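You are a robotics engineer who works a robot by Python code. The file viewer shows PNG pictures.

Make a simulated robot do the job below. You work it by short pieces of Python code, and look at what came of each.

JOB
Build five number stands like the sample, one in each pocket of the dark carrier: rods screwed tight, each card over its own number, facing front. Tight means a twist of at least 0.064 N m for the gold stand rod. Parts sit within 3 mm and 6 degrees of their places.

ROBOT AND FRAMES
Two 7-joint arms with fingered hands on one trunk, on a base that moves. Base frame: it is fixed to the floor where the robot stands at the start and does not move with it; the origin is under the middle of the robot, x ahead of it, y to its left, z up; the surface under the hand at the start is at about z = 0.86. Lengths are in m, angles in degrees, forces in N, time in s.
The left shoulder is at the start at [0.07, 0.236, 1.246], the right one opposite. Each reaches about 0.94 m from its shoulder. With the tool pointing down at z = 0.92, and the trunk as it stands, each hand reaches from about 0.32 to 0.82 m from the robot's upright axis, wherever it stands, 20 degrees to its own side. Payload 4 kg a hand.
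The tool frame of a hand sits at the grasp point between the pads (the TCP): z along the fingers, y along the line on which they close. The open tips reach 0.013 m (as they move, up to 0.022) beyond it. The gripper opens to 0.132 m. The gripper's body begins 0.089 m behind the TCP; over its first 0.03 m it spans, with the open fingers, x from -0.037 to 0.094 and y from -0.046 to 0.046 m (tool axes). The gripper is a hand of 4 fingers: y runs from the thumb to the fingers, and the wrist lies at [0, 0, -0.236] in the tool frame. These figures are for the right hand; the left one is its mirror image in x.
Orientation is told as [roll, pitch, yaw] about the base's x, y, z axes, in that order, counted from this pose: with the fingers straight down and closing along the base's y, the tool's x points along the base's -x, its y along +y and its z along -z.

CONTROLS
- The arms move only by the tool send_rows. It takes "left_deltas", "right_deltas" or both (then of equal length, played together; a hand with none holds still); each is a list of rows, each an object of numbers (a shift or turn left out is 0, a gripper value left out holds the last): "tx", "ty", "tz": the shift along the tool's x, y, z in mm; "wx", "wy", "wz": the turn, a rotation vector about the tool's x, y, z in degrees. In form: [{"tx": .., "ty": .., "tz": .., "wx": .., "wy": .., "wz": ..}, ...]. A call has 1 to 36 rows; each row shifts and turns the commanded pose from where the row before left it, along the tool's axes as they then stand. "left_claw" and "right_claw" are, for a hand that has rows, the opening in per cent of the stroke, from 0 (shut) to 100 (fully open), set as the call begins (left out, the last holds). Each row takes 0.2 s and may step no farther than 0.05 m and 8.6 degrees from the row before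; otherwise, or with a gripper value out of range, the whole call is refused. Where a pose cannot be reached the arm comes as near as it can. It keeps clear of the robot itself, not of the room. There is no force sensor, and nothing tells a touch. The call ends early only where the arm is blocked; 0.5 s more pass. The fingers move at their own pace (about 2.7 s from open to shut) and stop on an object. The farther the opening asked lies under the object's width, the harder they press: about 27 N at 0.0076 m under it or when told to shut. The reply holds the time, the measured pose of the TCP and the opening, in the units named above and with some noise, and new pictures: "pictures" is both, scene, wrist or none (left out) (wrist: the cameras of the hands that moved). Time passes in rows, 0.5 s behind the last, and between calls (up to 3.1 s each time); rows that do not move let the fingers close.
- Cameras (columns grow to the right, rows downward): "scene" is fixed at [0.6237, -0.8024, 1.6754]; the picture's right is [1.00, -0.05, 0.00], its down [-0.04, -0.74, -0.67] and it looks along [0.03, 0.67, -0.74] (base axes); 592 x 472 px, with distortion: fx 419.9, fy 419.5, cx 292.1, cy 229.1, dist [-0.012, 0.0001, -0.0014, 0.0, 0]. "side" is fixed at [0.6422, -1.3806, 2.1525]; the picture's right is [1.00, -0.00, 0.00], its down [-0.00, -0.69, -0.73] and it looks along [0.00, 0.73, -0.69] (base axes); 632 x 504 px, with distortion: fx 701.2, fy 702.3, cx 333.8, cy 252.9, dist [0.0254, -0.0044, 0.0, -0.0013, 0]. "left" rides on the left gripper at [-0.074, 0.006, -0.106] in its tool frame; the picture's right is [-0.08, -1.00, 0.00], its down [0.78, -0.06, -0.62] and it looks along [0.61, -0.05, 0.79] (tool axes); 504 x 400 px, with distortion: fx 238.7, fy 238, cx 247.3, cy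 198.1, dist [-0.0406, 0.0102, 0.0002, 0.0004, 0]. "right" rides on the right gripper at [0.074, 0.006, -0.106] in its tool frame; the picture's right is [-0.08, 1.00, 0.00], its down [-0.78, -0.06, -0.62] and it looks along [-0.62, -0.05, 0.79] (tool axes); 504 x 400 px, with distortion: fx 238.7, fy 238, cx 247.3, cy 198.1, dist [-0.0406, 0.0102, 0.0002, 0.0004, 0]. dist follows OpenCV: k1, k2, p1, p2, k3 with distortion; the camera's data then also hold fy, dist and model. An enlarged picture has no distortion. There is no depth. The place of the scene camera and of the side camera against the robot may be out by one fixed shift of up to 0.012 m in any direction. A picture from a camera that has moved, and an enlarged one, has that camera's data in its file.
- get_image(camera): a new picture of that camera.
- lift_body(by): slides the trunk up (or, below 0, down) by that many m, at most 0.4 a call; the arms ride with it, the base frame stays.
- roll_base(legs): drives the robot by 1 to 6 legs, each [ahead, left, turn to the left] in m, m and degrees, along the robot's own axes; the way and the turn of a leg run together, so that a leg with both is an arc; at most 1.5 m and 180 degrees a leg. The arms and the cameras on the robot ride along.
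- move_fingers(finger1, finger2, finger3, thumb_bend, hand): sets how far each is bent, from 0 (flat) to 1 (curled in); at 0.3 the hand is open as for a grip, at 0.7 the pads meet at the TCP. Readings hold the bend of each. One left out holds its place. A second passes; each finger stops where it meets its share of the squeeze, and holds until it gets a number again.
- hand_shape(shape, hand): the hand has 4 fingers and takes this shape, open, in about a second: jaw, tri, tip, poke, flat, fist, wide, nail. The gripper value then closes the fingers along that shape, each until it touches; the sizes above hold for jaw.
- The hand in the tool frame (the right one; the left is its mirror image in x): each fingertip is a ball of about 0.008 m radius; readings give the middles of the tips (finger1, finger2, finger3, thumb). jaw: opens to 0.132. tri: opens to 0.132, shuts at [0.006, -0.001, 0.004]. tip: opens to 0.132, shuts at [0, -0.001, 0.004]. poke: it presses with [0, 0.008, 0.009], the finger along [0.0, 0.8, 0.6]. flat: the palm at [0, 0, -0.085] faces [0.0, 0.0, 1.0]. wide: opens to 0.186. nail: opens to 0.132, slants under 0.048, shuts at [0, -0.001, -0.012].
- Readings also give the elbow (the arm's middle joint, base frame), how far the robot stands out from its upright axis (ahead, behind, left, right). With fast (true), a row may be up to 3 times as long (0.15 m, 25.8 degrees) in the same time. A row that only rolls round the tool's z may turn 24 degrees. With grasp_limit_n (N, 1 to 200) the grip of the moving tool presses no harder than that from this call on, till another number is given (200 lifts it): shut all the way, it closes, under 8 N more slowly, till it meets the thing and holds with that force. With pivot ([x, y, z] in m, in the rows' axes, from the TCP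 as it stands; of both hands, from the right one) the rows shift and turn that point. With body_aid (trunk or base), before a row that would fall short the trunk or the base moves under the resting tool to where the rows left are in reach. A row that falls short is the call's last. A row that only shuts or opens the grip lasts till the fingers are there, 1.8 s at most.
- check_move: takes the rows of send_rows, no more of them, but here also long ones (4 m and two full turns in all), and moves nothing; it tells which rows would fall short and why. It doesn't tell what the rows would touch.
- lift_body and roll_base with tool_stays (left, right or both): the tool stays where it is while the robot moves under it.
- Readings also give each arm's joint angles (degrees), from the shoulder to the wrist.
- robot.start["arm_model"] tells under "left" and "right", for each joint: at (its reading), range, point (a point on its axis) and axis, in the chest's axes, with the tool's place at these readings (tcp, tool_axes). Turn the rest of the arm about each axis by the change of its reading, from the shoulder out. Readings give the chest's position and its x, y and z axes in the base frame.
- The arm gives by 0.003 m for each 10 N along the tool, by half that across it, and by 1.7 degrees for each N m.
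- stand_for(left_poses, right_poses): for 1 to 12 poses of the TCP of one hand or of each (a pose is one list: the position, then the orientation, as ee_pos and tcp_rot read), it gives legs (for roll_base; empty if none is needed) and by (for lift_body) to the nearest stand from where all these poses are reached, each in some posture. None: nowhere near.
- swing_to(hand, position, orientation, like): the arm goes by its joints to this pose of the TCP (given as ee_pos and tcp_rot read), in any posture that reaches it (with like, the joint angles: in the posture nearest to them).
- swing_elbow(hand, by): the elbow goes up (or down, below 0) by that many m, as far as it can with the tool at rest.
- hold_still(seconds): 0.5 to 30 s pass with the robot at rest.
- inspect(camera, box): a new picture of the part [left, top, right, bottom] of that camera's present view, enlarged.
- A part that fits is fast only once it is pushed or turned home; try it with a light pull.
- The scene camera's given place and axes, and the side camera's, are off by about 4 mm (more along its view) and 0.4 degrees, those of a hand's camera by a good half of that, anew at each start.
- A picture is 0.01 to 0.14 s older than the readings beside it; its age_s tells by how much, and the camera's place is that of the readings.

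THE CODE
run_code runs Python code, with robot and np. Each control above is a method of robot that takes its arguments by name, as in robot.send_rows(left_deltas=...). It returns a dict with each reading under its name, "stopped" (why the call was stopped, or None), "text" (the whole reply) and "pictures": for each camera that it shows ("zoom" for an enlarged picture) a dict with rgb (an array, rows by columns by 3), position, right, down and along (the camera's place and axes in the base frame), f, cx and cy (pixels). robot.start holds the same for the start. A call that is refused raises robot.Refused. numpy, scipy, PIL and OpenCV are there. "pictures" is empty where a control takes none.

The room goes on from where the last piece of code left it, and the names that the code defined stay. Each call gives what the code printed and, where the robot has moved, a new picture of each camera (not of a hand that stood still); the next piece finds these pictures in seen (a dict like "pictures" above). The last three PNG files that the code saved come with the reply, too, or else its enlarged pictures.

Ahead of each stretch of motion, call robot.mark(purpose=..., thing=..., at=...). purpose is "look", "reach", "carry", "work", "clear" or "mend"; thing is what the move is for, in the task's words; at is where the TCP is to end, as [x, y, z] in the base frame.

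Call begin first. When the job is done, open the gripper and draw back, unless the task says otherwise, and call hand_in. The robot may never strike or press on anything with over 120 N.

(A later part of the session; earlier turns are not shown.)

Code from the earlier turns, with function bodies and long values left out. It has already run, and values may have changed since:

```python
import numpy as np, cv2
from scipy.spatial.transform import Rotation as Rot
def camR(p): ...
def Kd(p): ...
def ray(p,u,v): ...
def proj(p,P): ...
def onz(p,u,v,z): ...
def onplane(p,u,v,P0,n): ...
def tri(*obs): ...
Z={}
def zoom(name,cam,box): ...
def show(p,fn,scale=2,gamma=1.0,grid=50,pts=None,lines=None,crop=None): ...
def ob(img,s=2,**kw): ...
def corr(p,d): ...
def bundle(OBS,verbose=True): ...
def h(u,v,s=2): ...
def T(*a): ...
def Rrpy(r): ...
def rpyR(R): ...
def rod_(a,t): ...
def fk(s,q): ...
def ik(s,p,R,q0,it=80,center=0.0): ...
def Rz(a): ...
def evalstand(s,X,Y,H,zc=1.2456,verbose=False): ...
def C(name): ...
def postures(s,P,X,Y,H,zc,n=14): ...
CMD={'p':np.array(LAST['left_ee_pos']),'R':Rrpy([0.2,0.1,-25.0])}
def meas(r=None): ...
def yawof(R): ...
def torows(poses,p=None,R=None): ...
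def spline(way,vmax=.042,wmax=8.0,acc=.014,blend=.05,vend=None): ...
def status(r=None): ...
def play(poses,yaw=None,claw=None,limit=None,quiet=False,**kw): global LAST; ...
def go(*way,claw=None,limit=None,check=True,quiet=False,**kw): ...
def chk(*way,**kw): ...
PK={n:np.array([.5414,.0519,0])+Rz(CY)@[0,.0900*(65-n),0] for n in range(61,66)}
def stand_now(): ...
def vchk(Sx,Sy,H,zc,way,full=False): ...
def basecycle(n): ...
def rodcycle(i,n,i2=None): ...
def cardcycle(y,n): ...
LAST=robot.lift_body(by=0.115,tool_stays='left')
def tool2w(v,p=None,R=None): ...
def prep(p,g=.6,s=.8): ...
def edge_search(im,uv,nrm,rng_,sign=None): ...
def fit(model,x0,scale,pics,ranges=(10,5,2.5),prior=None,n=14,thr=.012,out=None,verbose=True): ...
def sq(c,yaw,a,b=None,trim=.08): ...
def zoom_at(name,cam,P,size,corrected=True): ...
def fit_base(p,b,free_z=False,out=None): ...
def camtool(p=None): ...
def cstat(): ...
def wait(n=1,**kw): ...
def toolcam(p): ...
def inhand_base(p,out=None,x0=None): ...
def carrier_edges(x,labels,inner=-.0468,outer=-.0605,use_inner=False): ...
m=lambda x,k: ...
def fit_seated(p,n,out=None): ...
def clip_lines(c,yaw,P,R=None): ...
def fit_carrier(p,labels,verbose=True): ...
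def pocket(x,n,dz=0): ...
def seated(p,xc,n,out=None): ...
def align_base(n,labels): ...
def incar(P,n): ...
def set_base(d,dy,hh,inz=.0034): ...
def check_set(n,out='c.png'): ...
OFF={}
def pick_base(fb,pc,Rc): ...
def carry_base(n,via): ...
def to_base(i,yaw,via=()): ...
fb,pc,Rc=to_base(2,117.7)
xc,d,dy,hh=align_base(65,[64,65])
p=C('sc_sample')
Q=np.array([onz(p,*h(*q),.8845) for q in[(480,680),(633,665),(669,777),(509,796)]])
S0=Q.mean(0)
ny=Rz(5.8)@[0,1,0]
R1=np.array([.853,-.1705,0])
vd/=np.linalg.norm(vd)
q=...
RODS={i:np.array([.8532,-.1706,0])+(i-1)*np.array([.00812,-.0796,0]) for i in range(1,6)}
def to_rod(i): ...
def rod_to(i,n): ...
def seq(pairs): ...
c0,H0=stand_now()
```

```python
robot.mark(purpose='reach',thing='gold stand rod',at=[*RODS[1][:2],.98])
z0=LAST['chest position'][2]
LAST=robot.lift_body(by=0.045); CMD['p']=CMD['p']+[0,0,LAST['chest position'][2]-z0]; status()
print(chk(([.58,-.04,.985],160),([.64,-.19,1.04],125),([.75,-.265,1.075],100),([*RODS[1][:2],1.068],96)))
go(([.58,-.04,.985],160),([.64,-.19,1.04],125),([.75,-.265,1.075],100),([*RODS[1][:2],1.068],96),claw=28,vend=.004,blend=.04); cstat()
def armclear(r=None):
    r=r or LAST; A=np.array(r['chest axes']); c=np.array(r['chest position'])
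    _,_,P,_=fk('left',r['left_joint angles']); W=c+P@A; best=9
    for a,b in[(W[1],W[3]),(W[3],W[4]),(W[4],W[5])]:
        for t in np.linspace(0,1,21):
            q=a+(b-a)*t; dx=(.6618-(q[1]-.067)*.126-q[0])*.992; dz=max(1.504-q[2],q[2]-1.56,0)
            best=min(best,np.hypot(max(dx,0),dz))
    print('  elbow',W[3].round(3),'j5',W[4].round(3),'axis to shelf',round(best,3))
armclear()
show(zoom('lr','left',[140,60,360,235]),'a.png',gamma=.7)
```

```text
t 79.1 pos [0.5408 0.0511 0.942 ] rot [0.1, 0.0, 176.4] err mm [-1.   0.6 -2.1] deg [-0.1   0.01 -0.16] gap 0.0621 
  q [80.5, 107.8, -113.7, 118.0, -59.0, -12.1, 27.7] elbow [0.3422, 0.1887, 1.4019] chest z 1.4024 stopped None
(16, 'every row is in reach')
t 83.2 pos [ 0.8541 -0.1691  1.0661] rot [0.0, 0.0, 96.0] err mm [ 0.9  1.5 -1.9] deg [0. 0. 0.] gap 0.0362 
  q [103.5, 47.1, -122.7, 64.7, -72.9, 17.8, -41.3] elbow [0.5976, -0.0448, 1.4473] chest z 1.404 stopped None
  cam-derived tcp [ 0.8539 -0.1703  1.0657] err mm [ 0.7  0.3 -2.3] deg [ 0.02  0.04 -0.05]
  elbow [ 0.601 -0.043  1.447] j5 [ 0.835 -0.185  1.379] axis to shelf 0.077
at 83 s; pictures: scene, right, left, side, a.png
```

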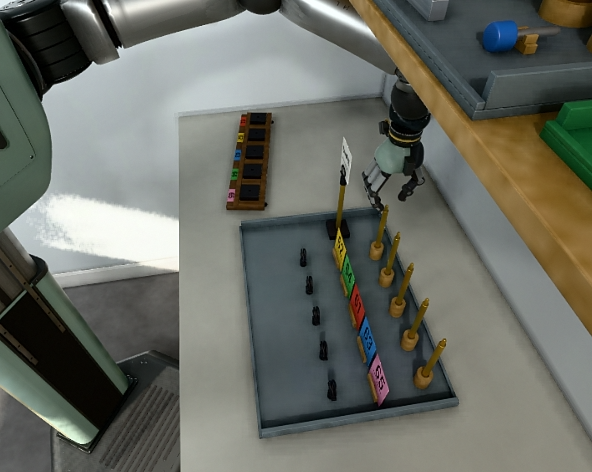

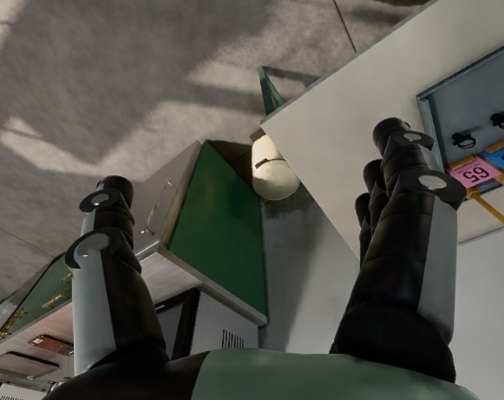

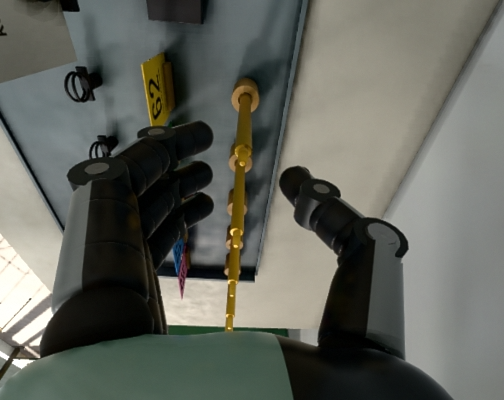

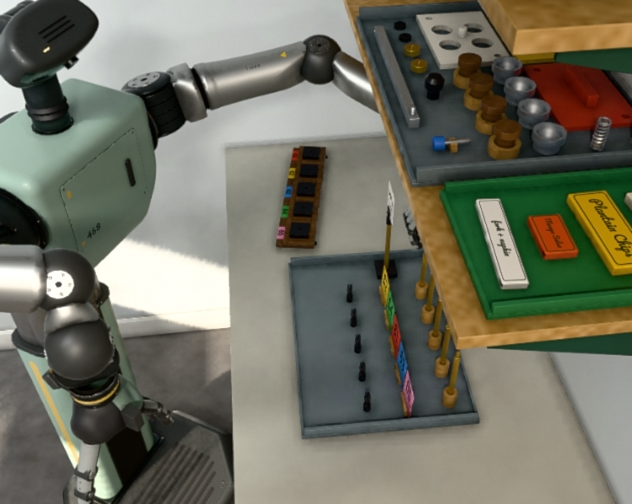

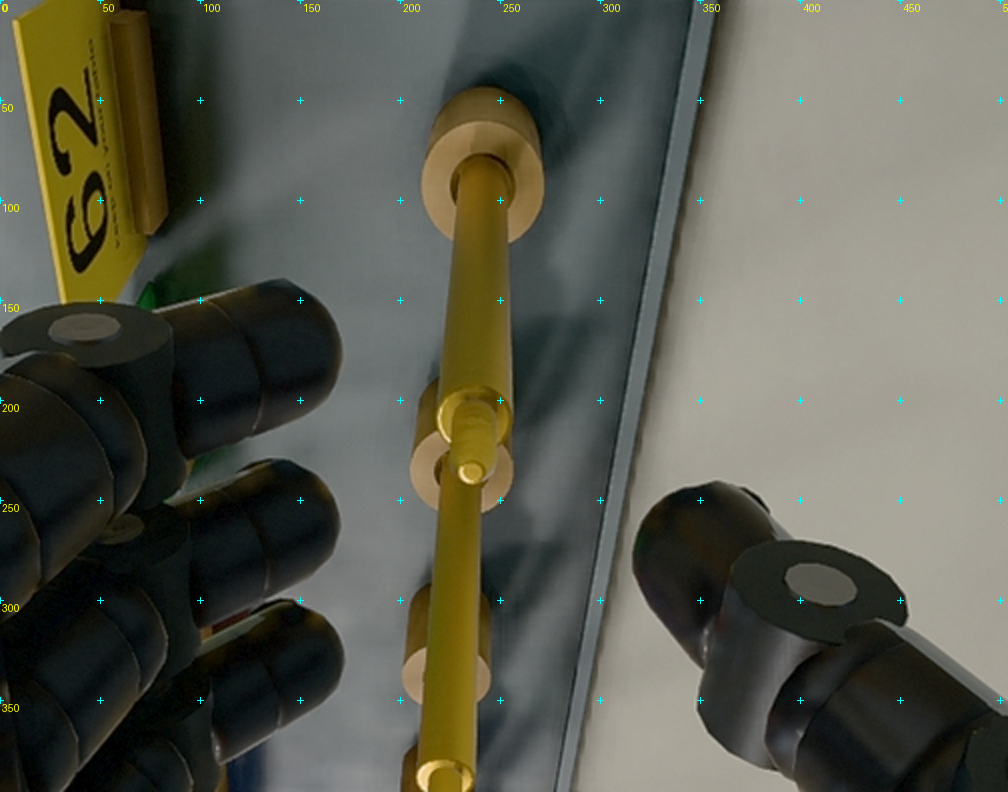

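```python
p=Z['lr']; pc,Rc=camtool(p)
for q,z in[((471,472),1.0400),((475,419),1.0240),((483,185),.902)]: print(onz(p,*h(*q),z),(Rc.T@(onz(p,*h(*q),z)-pc))*1000)
def circ(c,r,R=np.eye(3),a0=0,a1=360,k=12,sign=None):
    t=np.radians(np.linspace(a0,a1,k+1)); rr=r*(1+.33*(t[1]-t[0])**2/4); P=np.array(c)+np.c_[rr*np.cos(t),rr*np.sin(t),0*t]@R.T
    if sign is None: return [(P[i],P[i+1]) for i in range(k)]
    return [(P[i],P[i+1],(np.array(c)-(P[i]+P[i+1])/2)/r,sign) for i in range(k)]
GOLD=np.array([.55,.3,-.78])
def sil(p,A,B,r,sign=GOLD,sides=(1,-1)):
    A=np.array(A,float);B=np.array(B,float); ax=(B-A)/np.linalg.norm(B-A); v=np.array(p['position'])-A; v-=ax*(v@ax); D=np.linalg.norm(v); v/=D; s=np.cross(ax,v); E=[]
    for k in sides:
        n=v*r/D+k*s*np.sqrt(1-(r/D)**2); E.append((A+n*r,B+n*r,-n,sign))
    return E
def fit_rod_holder(p,R0_,out=None):
    def m(x,k):
        c=np.array([x[0],x[1],0]); az=np.degrees(np.arctan2(*(p['position']-c)[[1,0]]))
        E=sil(p,c+[0,0,.935],c+[0,0,1.0],x[2])+sil(p,c+[0,0,1.0],c+[0,0,1.015],x[2])
        E+=circ(c+[0,0,.8655+x[4]],x[3],Rz(az),-75,75,4,np.array([.8,.4,-.45]))+circ(c+[0,0,.902+x[4]],x[3],Rz(az),85,140,2,np.array([.8,.4,-.45]))+circ(c+[0,0,.902+x[4]],x[3],Rz(az),-140,-85,2,np.array([.8,.4,-.45]))
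        return p,E
    return fit(m,[R0_[0],R0_[1],.006,.0147,0],[.001]*5,[p],ranges=(8,4,2),prior=[.01,.01,.0005,.001,.0003],n=8,out=out)
x=fit_rod_holder(p,RODS[1],'a.png'); print(x,(Rc.T@(np.r_[x[:2],pc[2]]-pc))*1000)
```

```text
[ 0.8511 -0.1721  1.04  ] [ 1.5171  2.9785 25.6674]
[ 0.8514 -0.1719  1.024 ] [ 1.3615  2.6265 41.6672]
[ 0.8516 -0.171   0.902 ] [  0.587    2.2956 163.6674]
  fit: n [93] median px 0.36
[ 0.8515 -0.1714  0.0057  0.015   0.    ] [0.9085 2.5882 0.0014]
at 83 s; pictures: a.png
```

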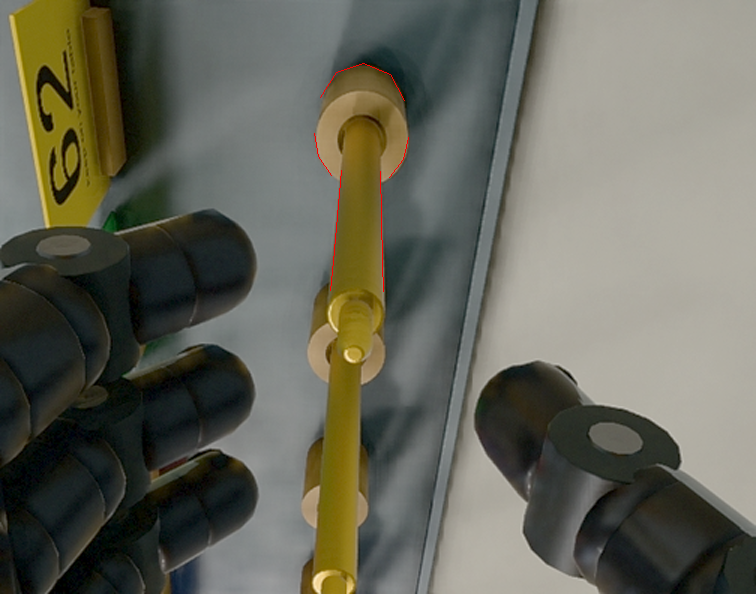

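```python
dxy=(Rc@[.001,.0026,0])[:2]; P=CMD['p']+[*dxy,0]; dz=pc[2]-.980
go((P-[0,0,.025],96),(P-[0,0,dz],96),vmax=.03,acc=.01,vend=.004,blend=.015); cstat()
wait(1,claw=0,limit=27); cstat(); armclear()
print(LAST['left_fingertips'],LAST['left_bend'])
show(zoom('lr2','left',[140,60,360,300]),'a.png',gamma=.7)
q=zoom_at('sc_g','scene',[.853,-.17,.97],.2); show(q,'b.png',gamma=.6)
```

```text
t 84.6 pos [ 0.8493 -0.1708  0.9797] rot [0.1, 0.0, 96.0] err mm [-1.4  1.1 -2.6] deg [-0.01  0.1  -0.  ] gap 0.0362 
  q [93.1, 45.5, -121.9, 61.2, -64.3, 15.7, -40.3] elbow [0.6048, -0.0556, 1.4029] chest z 1.404 stopped None
  cam-derived tcp [ 0.8501 -0.1712  0.9805] err mm [-0.6  0.7 -1.8] deg [0.11 0.16 0.05]
t 86.3 pos [ 0.8495 -0.1707  0.98  ] rot [0.0, 0.0, 96.0] err mm [-1.2  1.2 -2.3] deg [0. 0. 0.] gap 0.0034 
  q [93.2, 45.6, -121.9, 61.3, -64.3, 15.7, -40.2] elbow [0.6048, -0.0556, 1.4029] chest z 1.404 stopped None
  cam-derived tcp [ 0.8502 -0.1711  0.9809] err mm [-0.5  0.7 -1.5] deg [0.09 0.11 0.05]
  elbow [ 0.607 -0.054  1.402] j5 [ 0.833 -0.183  1.294] axis to shelf 0.123
[[-0.0225, 0.0069, 0.0052], [0.0002, 0.0149, 0.0055], [0.0238, 0.0074, 0.0051], [0.0, -0.0123, 0.0037]] [0.7, 0.66, 0.7, 0.69]
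at 86 s; pictures: scene, left, side, a.png, b.png
```

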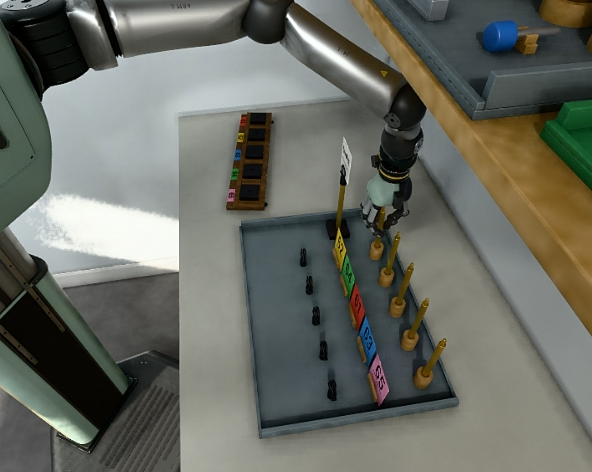

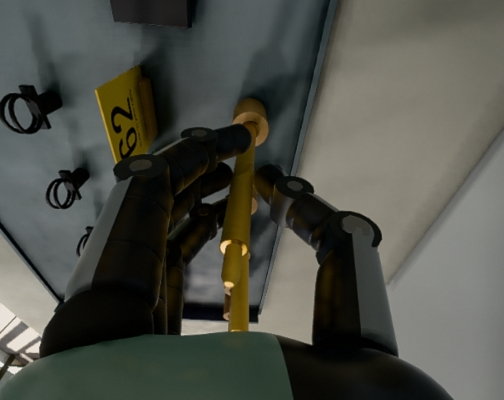

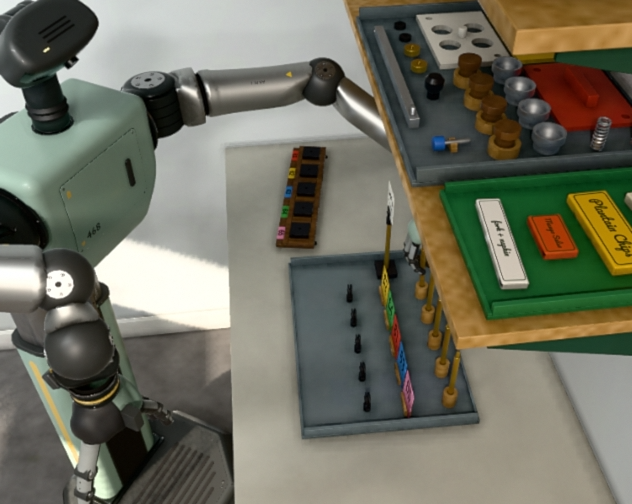

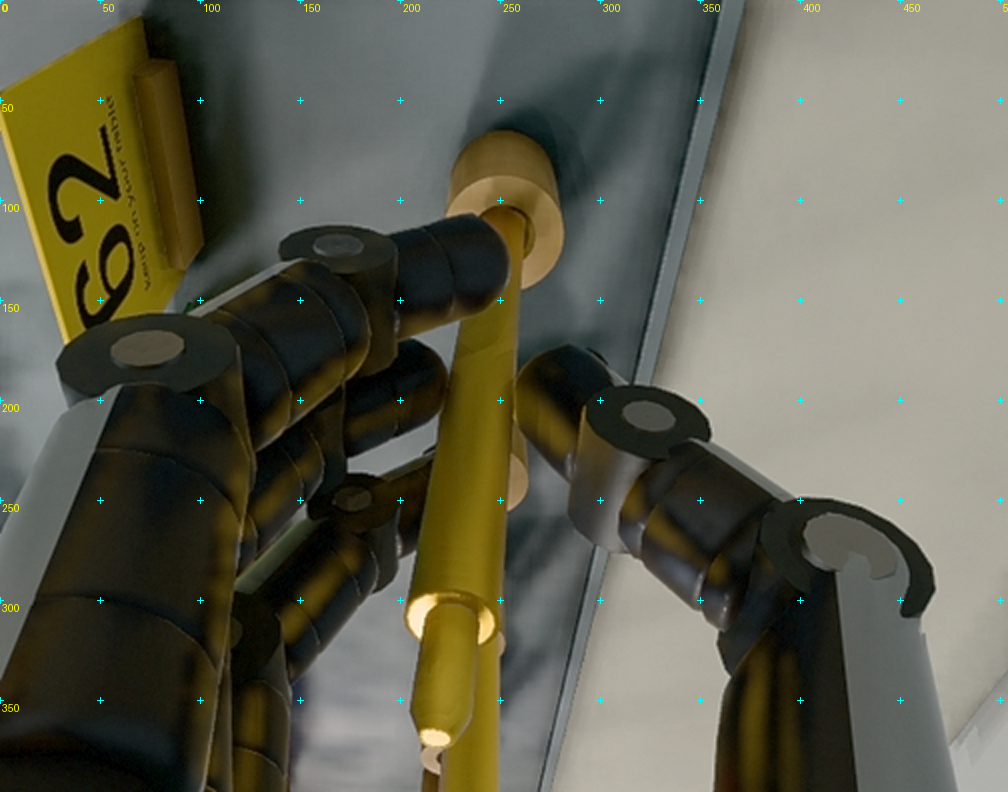

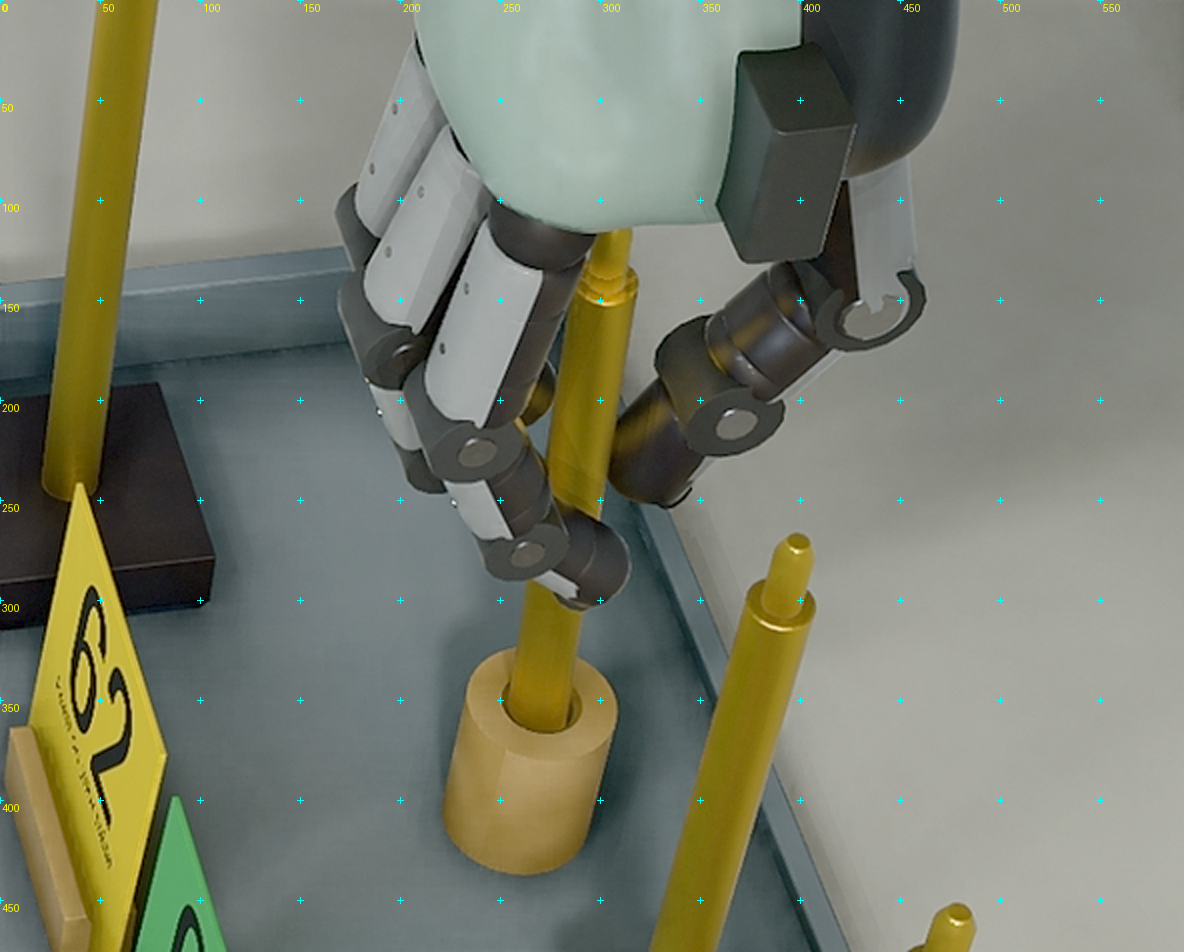

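```python
robot.mark(purpose='carry',thing='gold stand rod',at=[*PK[61][:2],1.01])
H61=np.array([.5642,.4095])
way=[([*CMD['p'][:2],1.078],96),([.77,-.255,1.078],115),([.725,-.255,1.078],128),([.62,-.15,1.045],165),([.575,.02,1.035],215),([H61[0]-.002,.33,1.035],322),([*H61,1.025],345)]
print(chk(*way,blend=.03))
go(*way,blend=.03,vend=.004,acc=.012); cstat()
print(LAST['left_fingertips'],LAST['left_bend'])
show(zoom('lr3','left',[140,60,360,300]),'a.png',gamma=.7)
q=zoom_at('sc_g','scene',[.565,.41,.96],.2); show(q,'b.png',gamma=.6)
```

```text
(36, 'every row is in reach')
t 95.4 pos [0.565  0.4099 1.0224] rot [-0.1, 0.2, -15.1] err mm [ 0.8  0.4 -2.6] deg [-0.04  0.22 -0.1 ] gap 0.0 
  q [65.6, 97.4, -104.2, 35.8, -67.8, 32.3, 134.4] elbow [0.4018, 0.1698, 1.3977] chest z 1.4005 stopped None
  cam-derived tcp [0.5652 0.4107 1.0224] err mm [ 1.   1.2 -2.6] deg [-0.05  0.06 -0.07]
[[-0.0226, -0.0005, 0.002], [0.0001, 0.0155, 0.0053], [0.023, -0.0009, 0.0013], [0.0001, -0.0082, 0.0036]] [0.74, 0.65, 0.74, 0.7]
at 95 s; pictures: scene, left, side, a.png, b.png
```

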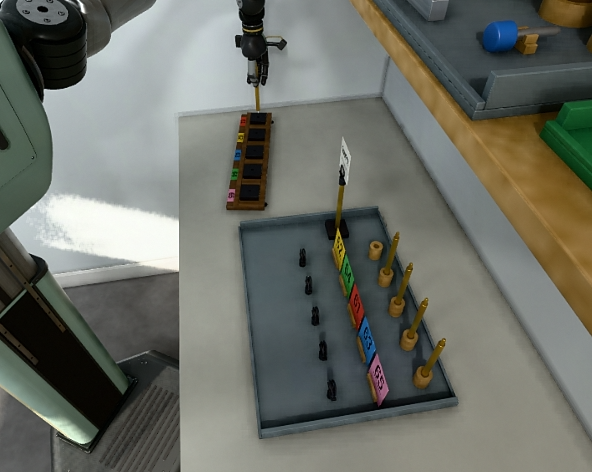

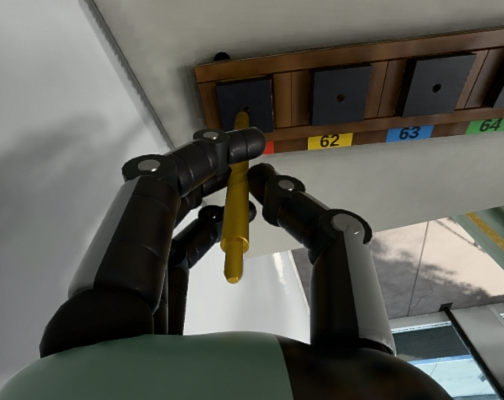

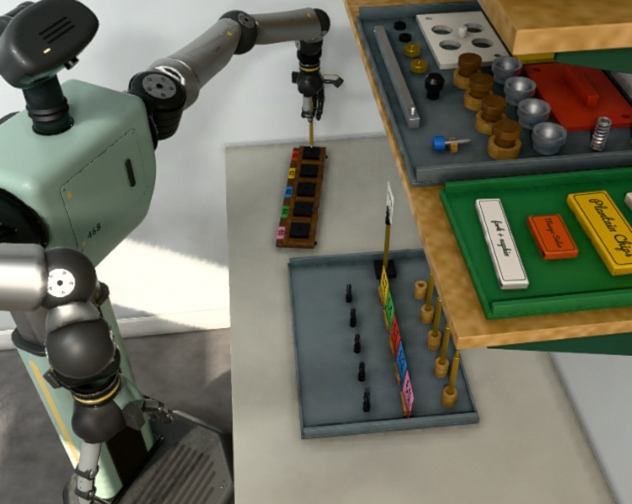

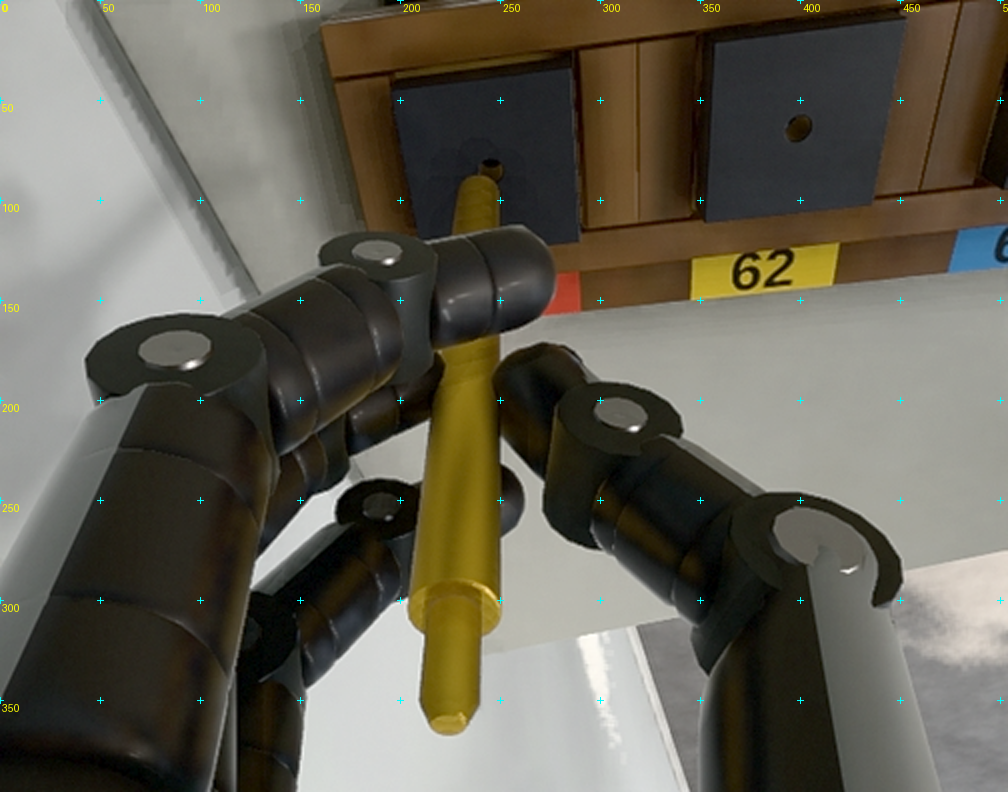

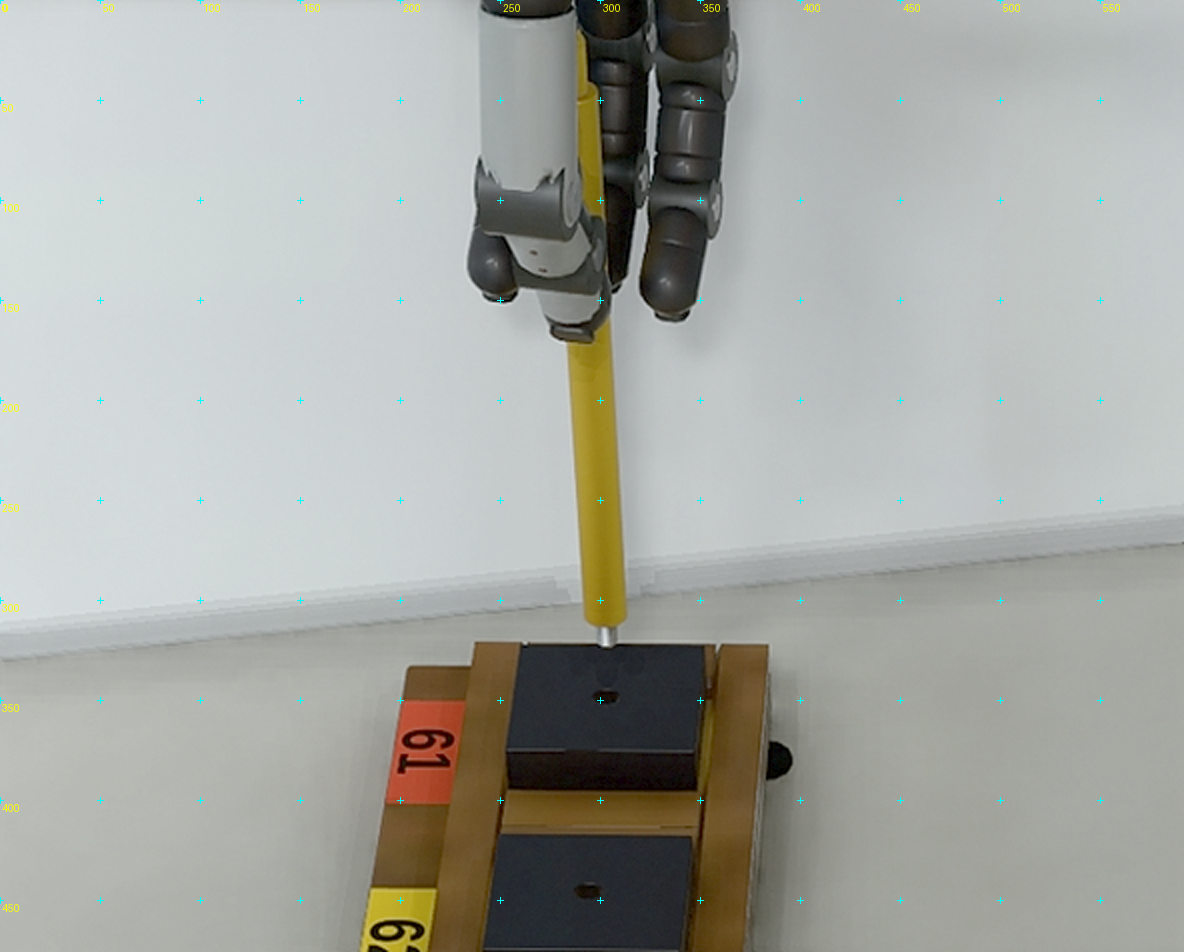

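```python
for nm,box,fn in[('sc_far',[235,195,415,335],'a.png'),('sc_near',[255,290,465,440],'b.png')]:
    n_=zoom(nm+'2','scene',box); a=cv2.cvtColor(Z[nm]['rgb'],cv2.COLOR_RGB2GRAY); b=cv2.cvtColor(n_['rgb'],cv2.COLOR_RGB2GRAY)
    q=dict(n_); q['rgb']=np.dstack([a,b,b]); show(q,fn,gamma=.7,grid=0)
```

```text
at 95 s; pictures: a.png, b.png
```

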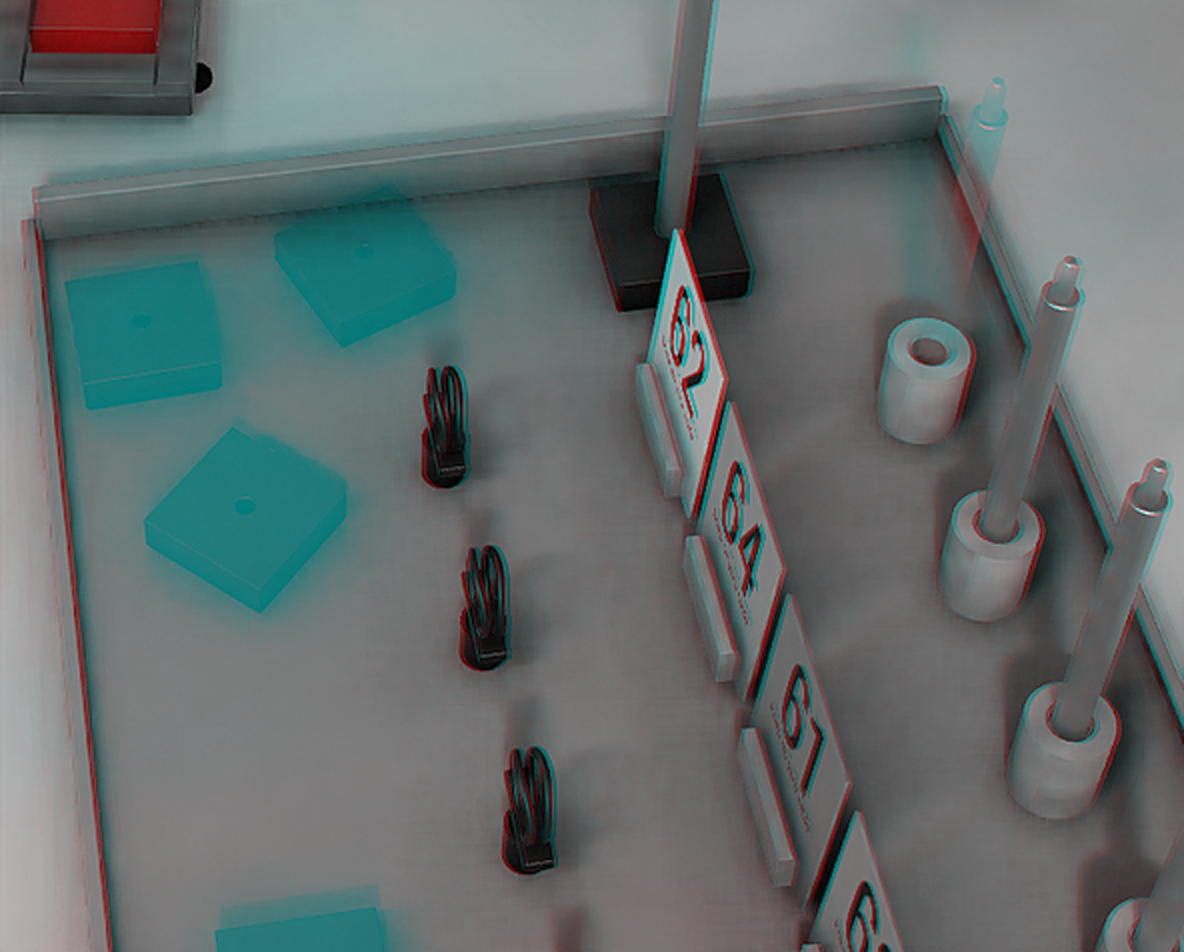

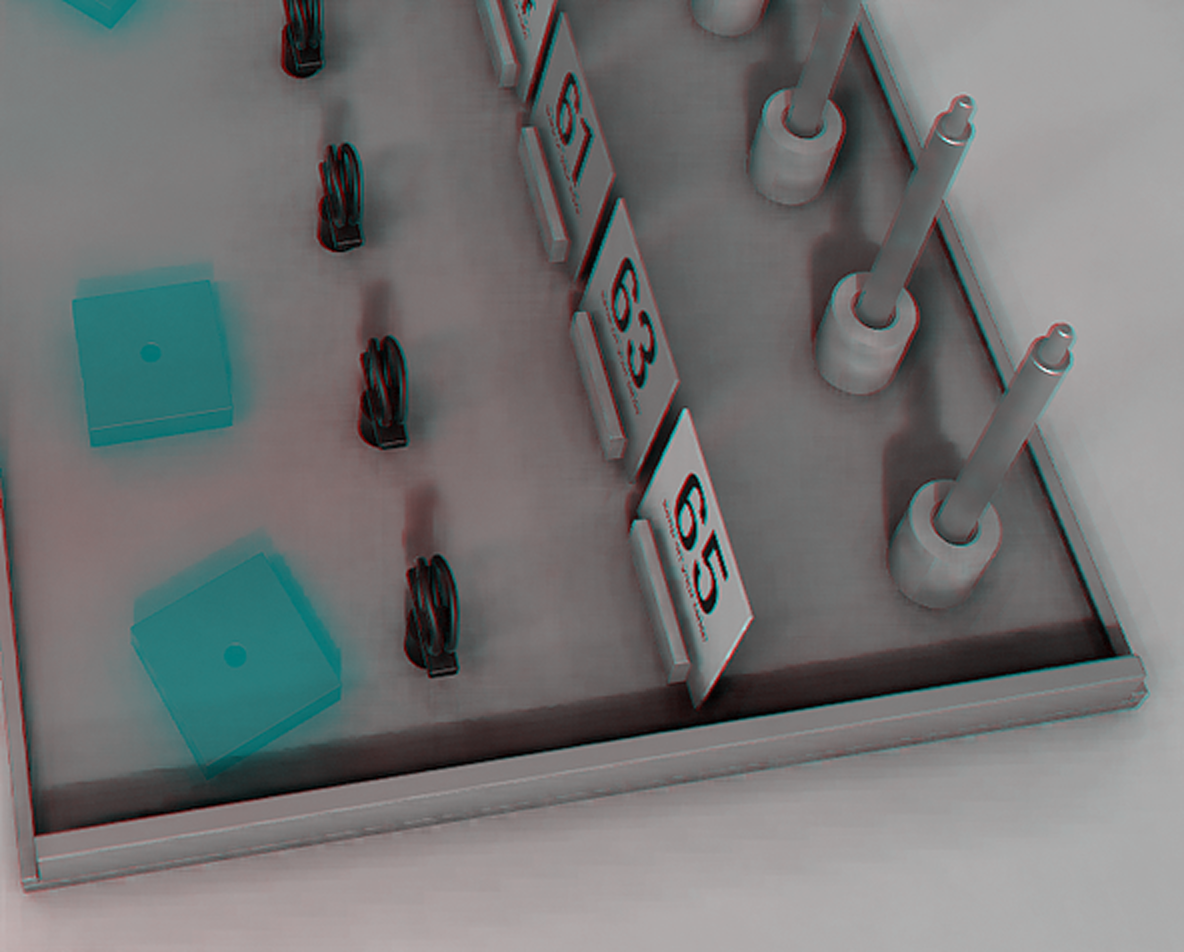

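```python
RR=.00573; RL=.150
def tiltR(a,b): return Rot.from_rotvec(np.radians([a,b,0])).as_matrix()
def shifted(p,du,dv):
    q=dict(p); q['cx']=p['cx']+du; q['cy']=p['cy']+dv; return q
DARK=np.array([-.7,-.6,-.35])
def sq_signed(c,yaw,a,sides=range(4),trim=.08):
    E=sq(c,yaw,a,trim=trim); return [(E[i][0],E[i][1],(np.array(c)-(E[i][0]+E[i][1])/2)/(a/2),DARK) for i in sides]
pb=zoom('lb1','left',[190,45,400,165]); show(pb,'c.png',gamma=.6)
xc=fit_carrier(zoom('lw','left',[230,40,504,200]),[62,63]); print(xc,pocket(xc,61,.019))
ph=zoom('lb2','left',[200,70,290,142]); show(ph,'a.png',gamma=.6)
pt=zoom('lb3','left',[190,215,280,290]); show(pt,'b.png',gamma=.8)
```

```text
fit: n [84] median px 0.17
[ 0.5516  0.2323 -4.0061  0.8736] [0.5642 0.4118 0.8926]
at 95 s; pictures: c.png, a.png, b.png
```

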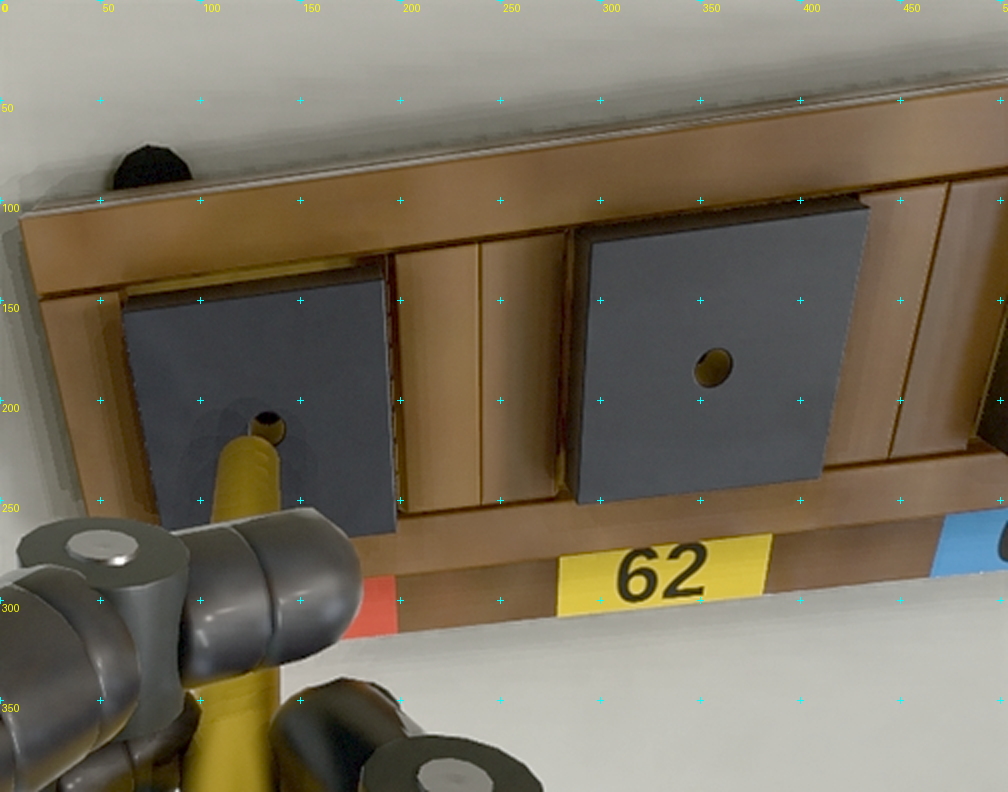

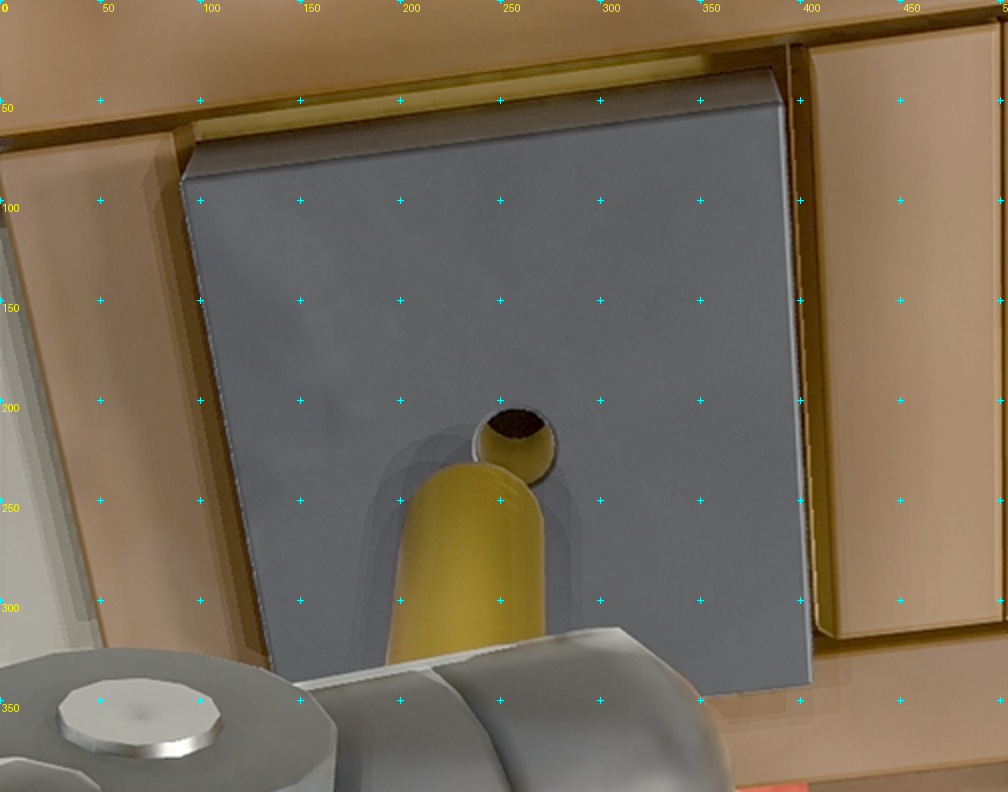

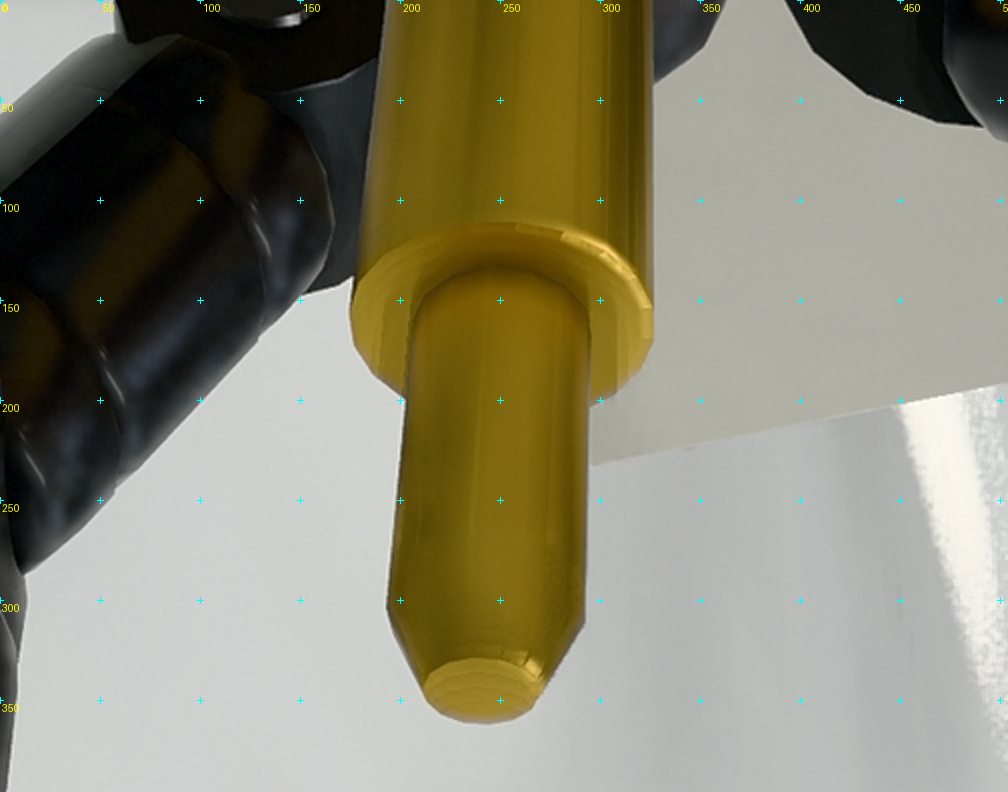

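```python
def az_of(p,c): return np.degrees(np.arctan2(*(np.array(p['position'])-c)[[1,0]]))
def fit_rod_over(n,xc,rod0,ph,pt,ps,lo=(.003,.035),outs=('a.png','b.png','c.png'),sides=(0,1,2,3),rg=(14,7,3,2)):
    c=pocket(xc,n,.019)
    b=fit(lambda x,k:(ph,sq(x[:3],x[3],.0508)),[*c,xc[2]],[.001]*3+[1],[ph],ranges=(9,4,2),prior=[.003,.003,.0003,3],verbose=False)
    B=b[:3]
    sh=fit(lambda x,k:(shifted(ps,*x),sq_signed(B,b[3],.0508,sides=(1,3),trim=.15)+[(e[0],e[1],np.array([0,0,1.]),np.array([.5,.6,.6])) for e in[sq(B,b[3],.0508)[2]]]),[0,0],[1,1],[ps],ranges=(8,4,2),verbose=False,thr=.005)
    p2=shifted(ps,*sh)
    def m(x,k):
        R=tiltR(x[3],x[4]); o=B+x[:3]; at=lambda s:o+R[:,2]*s; p=(ph,pt,p2)[k]; Ra=R@Rz(az_of(p,o))
        if k==0: return p,sil(p,at(lo[0]),at(lo[1]),RR)+circ(at(.0002),RR-.0002,Ra,-70,70,5,GOLD)
        if k==1: return p,sil(p,at(.130),at(.148),RR)+circ(at(RL-.0002),RR,Ra,95,125,1,GOLD)+circ(at(RL-.0002),RR,Ra,-125,-95,1,GOLD)+circ(at(.1662),.0021,Ra,130,230,2,GOLD)
        return p,sil(p,at(.004),at(.04),RR)+sil(p,at(.04),at(.075),RR)+circ(at(.0002),RR-.0002,Ra,40,75,1,GOLD)+circ(at(.0002),RR-.0002,Ra,-75,-40,1,GOLD)
    x=fit(m,np.r_[rod0[:3]-B,rod0[3:]],[.001]*3+[1,1],[ph,pt,p2],ranges=rg,n=8,out=list(outs))
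    print('base',b,'scene shift',sh.round(1),'\nbody end from hole mm',(x[:3]*1000).round(2),'tilt',x[3:].round(2))
    return b,x
pc,Rc=camtool(ph); ps=C('sc_g')
bot=pc+Rc@[-.002,.006,.1065]; top=pc+Rc@[0,.003,-.0435]; ax=(top-bot)/np.linalg.norm(top-bot)
b61,xr=fit_rod_over(61,xc,np.r_[bot,-np.degrees(ax[1]),np.degrees(ax[0])],ph,pt,ps)
o=b61[:3]+xr[:3]; axr=tiltR(*xr[3:])[:,2]
print('in tool: bottom',Rc.T@(o-pc)*1000,'shoulder',Rc.T@(o+axr*RL-pc)*1000)
```

```text
fit: n [20, 3, 23] median px 0.58
base [ 0.5646  0.4121  0.8959 -3.9471] scene shift [-1.3  7.2] 
body end from hole mm [ 4.65  2.67 23.  ] tilt [-0.18 -2.29]
in tool: bottom [ -2.9442   5.0658 103.492 ] shoulder [  3.1082   3.8147 -46.3806]
at 95 s; pictures: a.png, b.png, c.png
```

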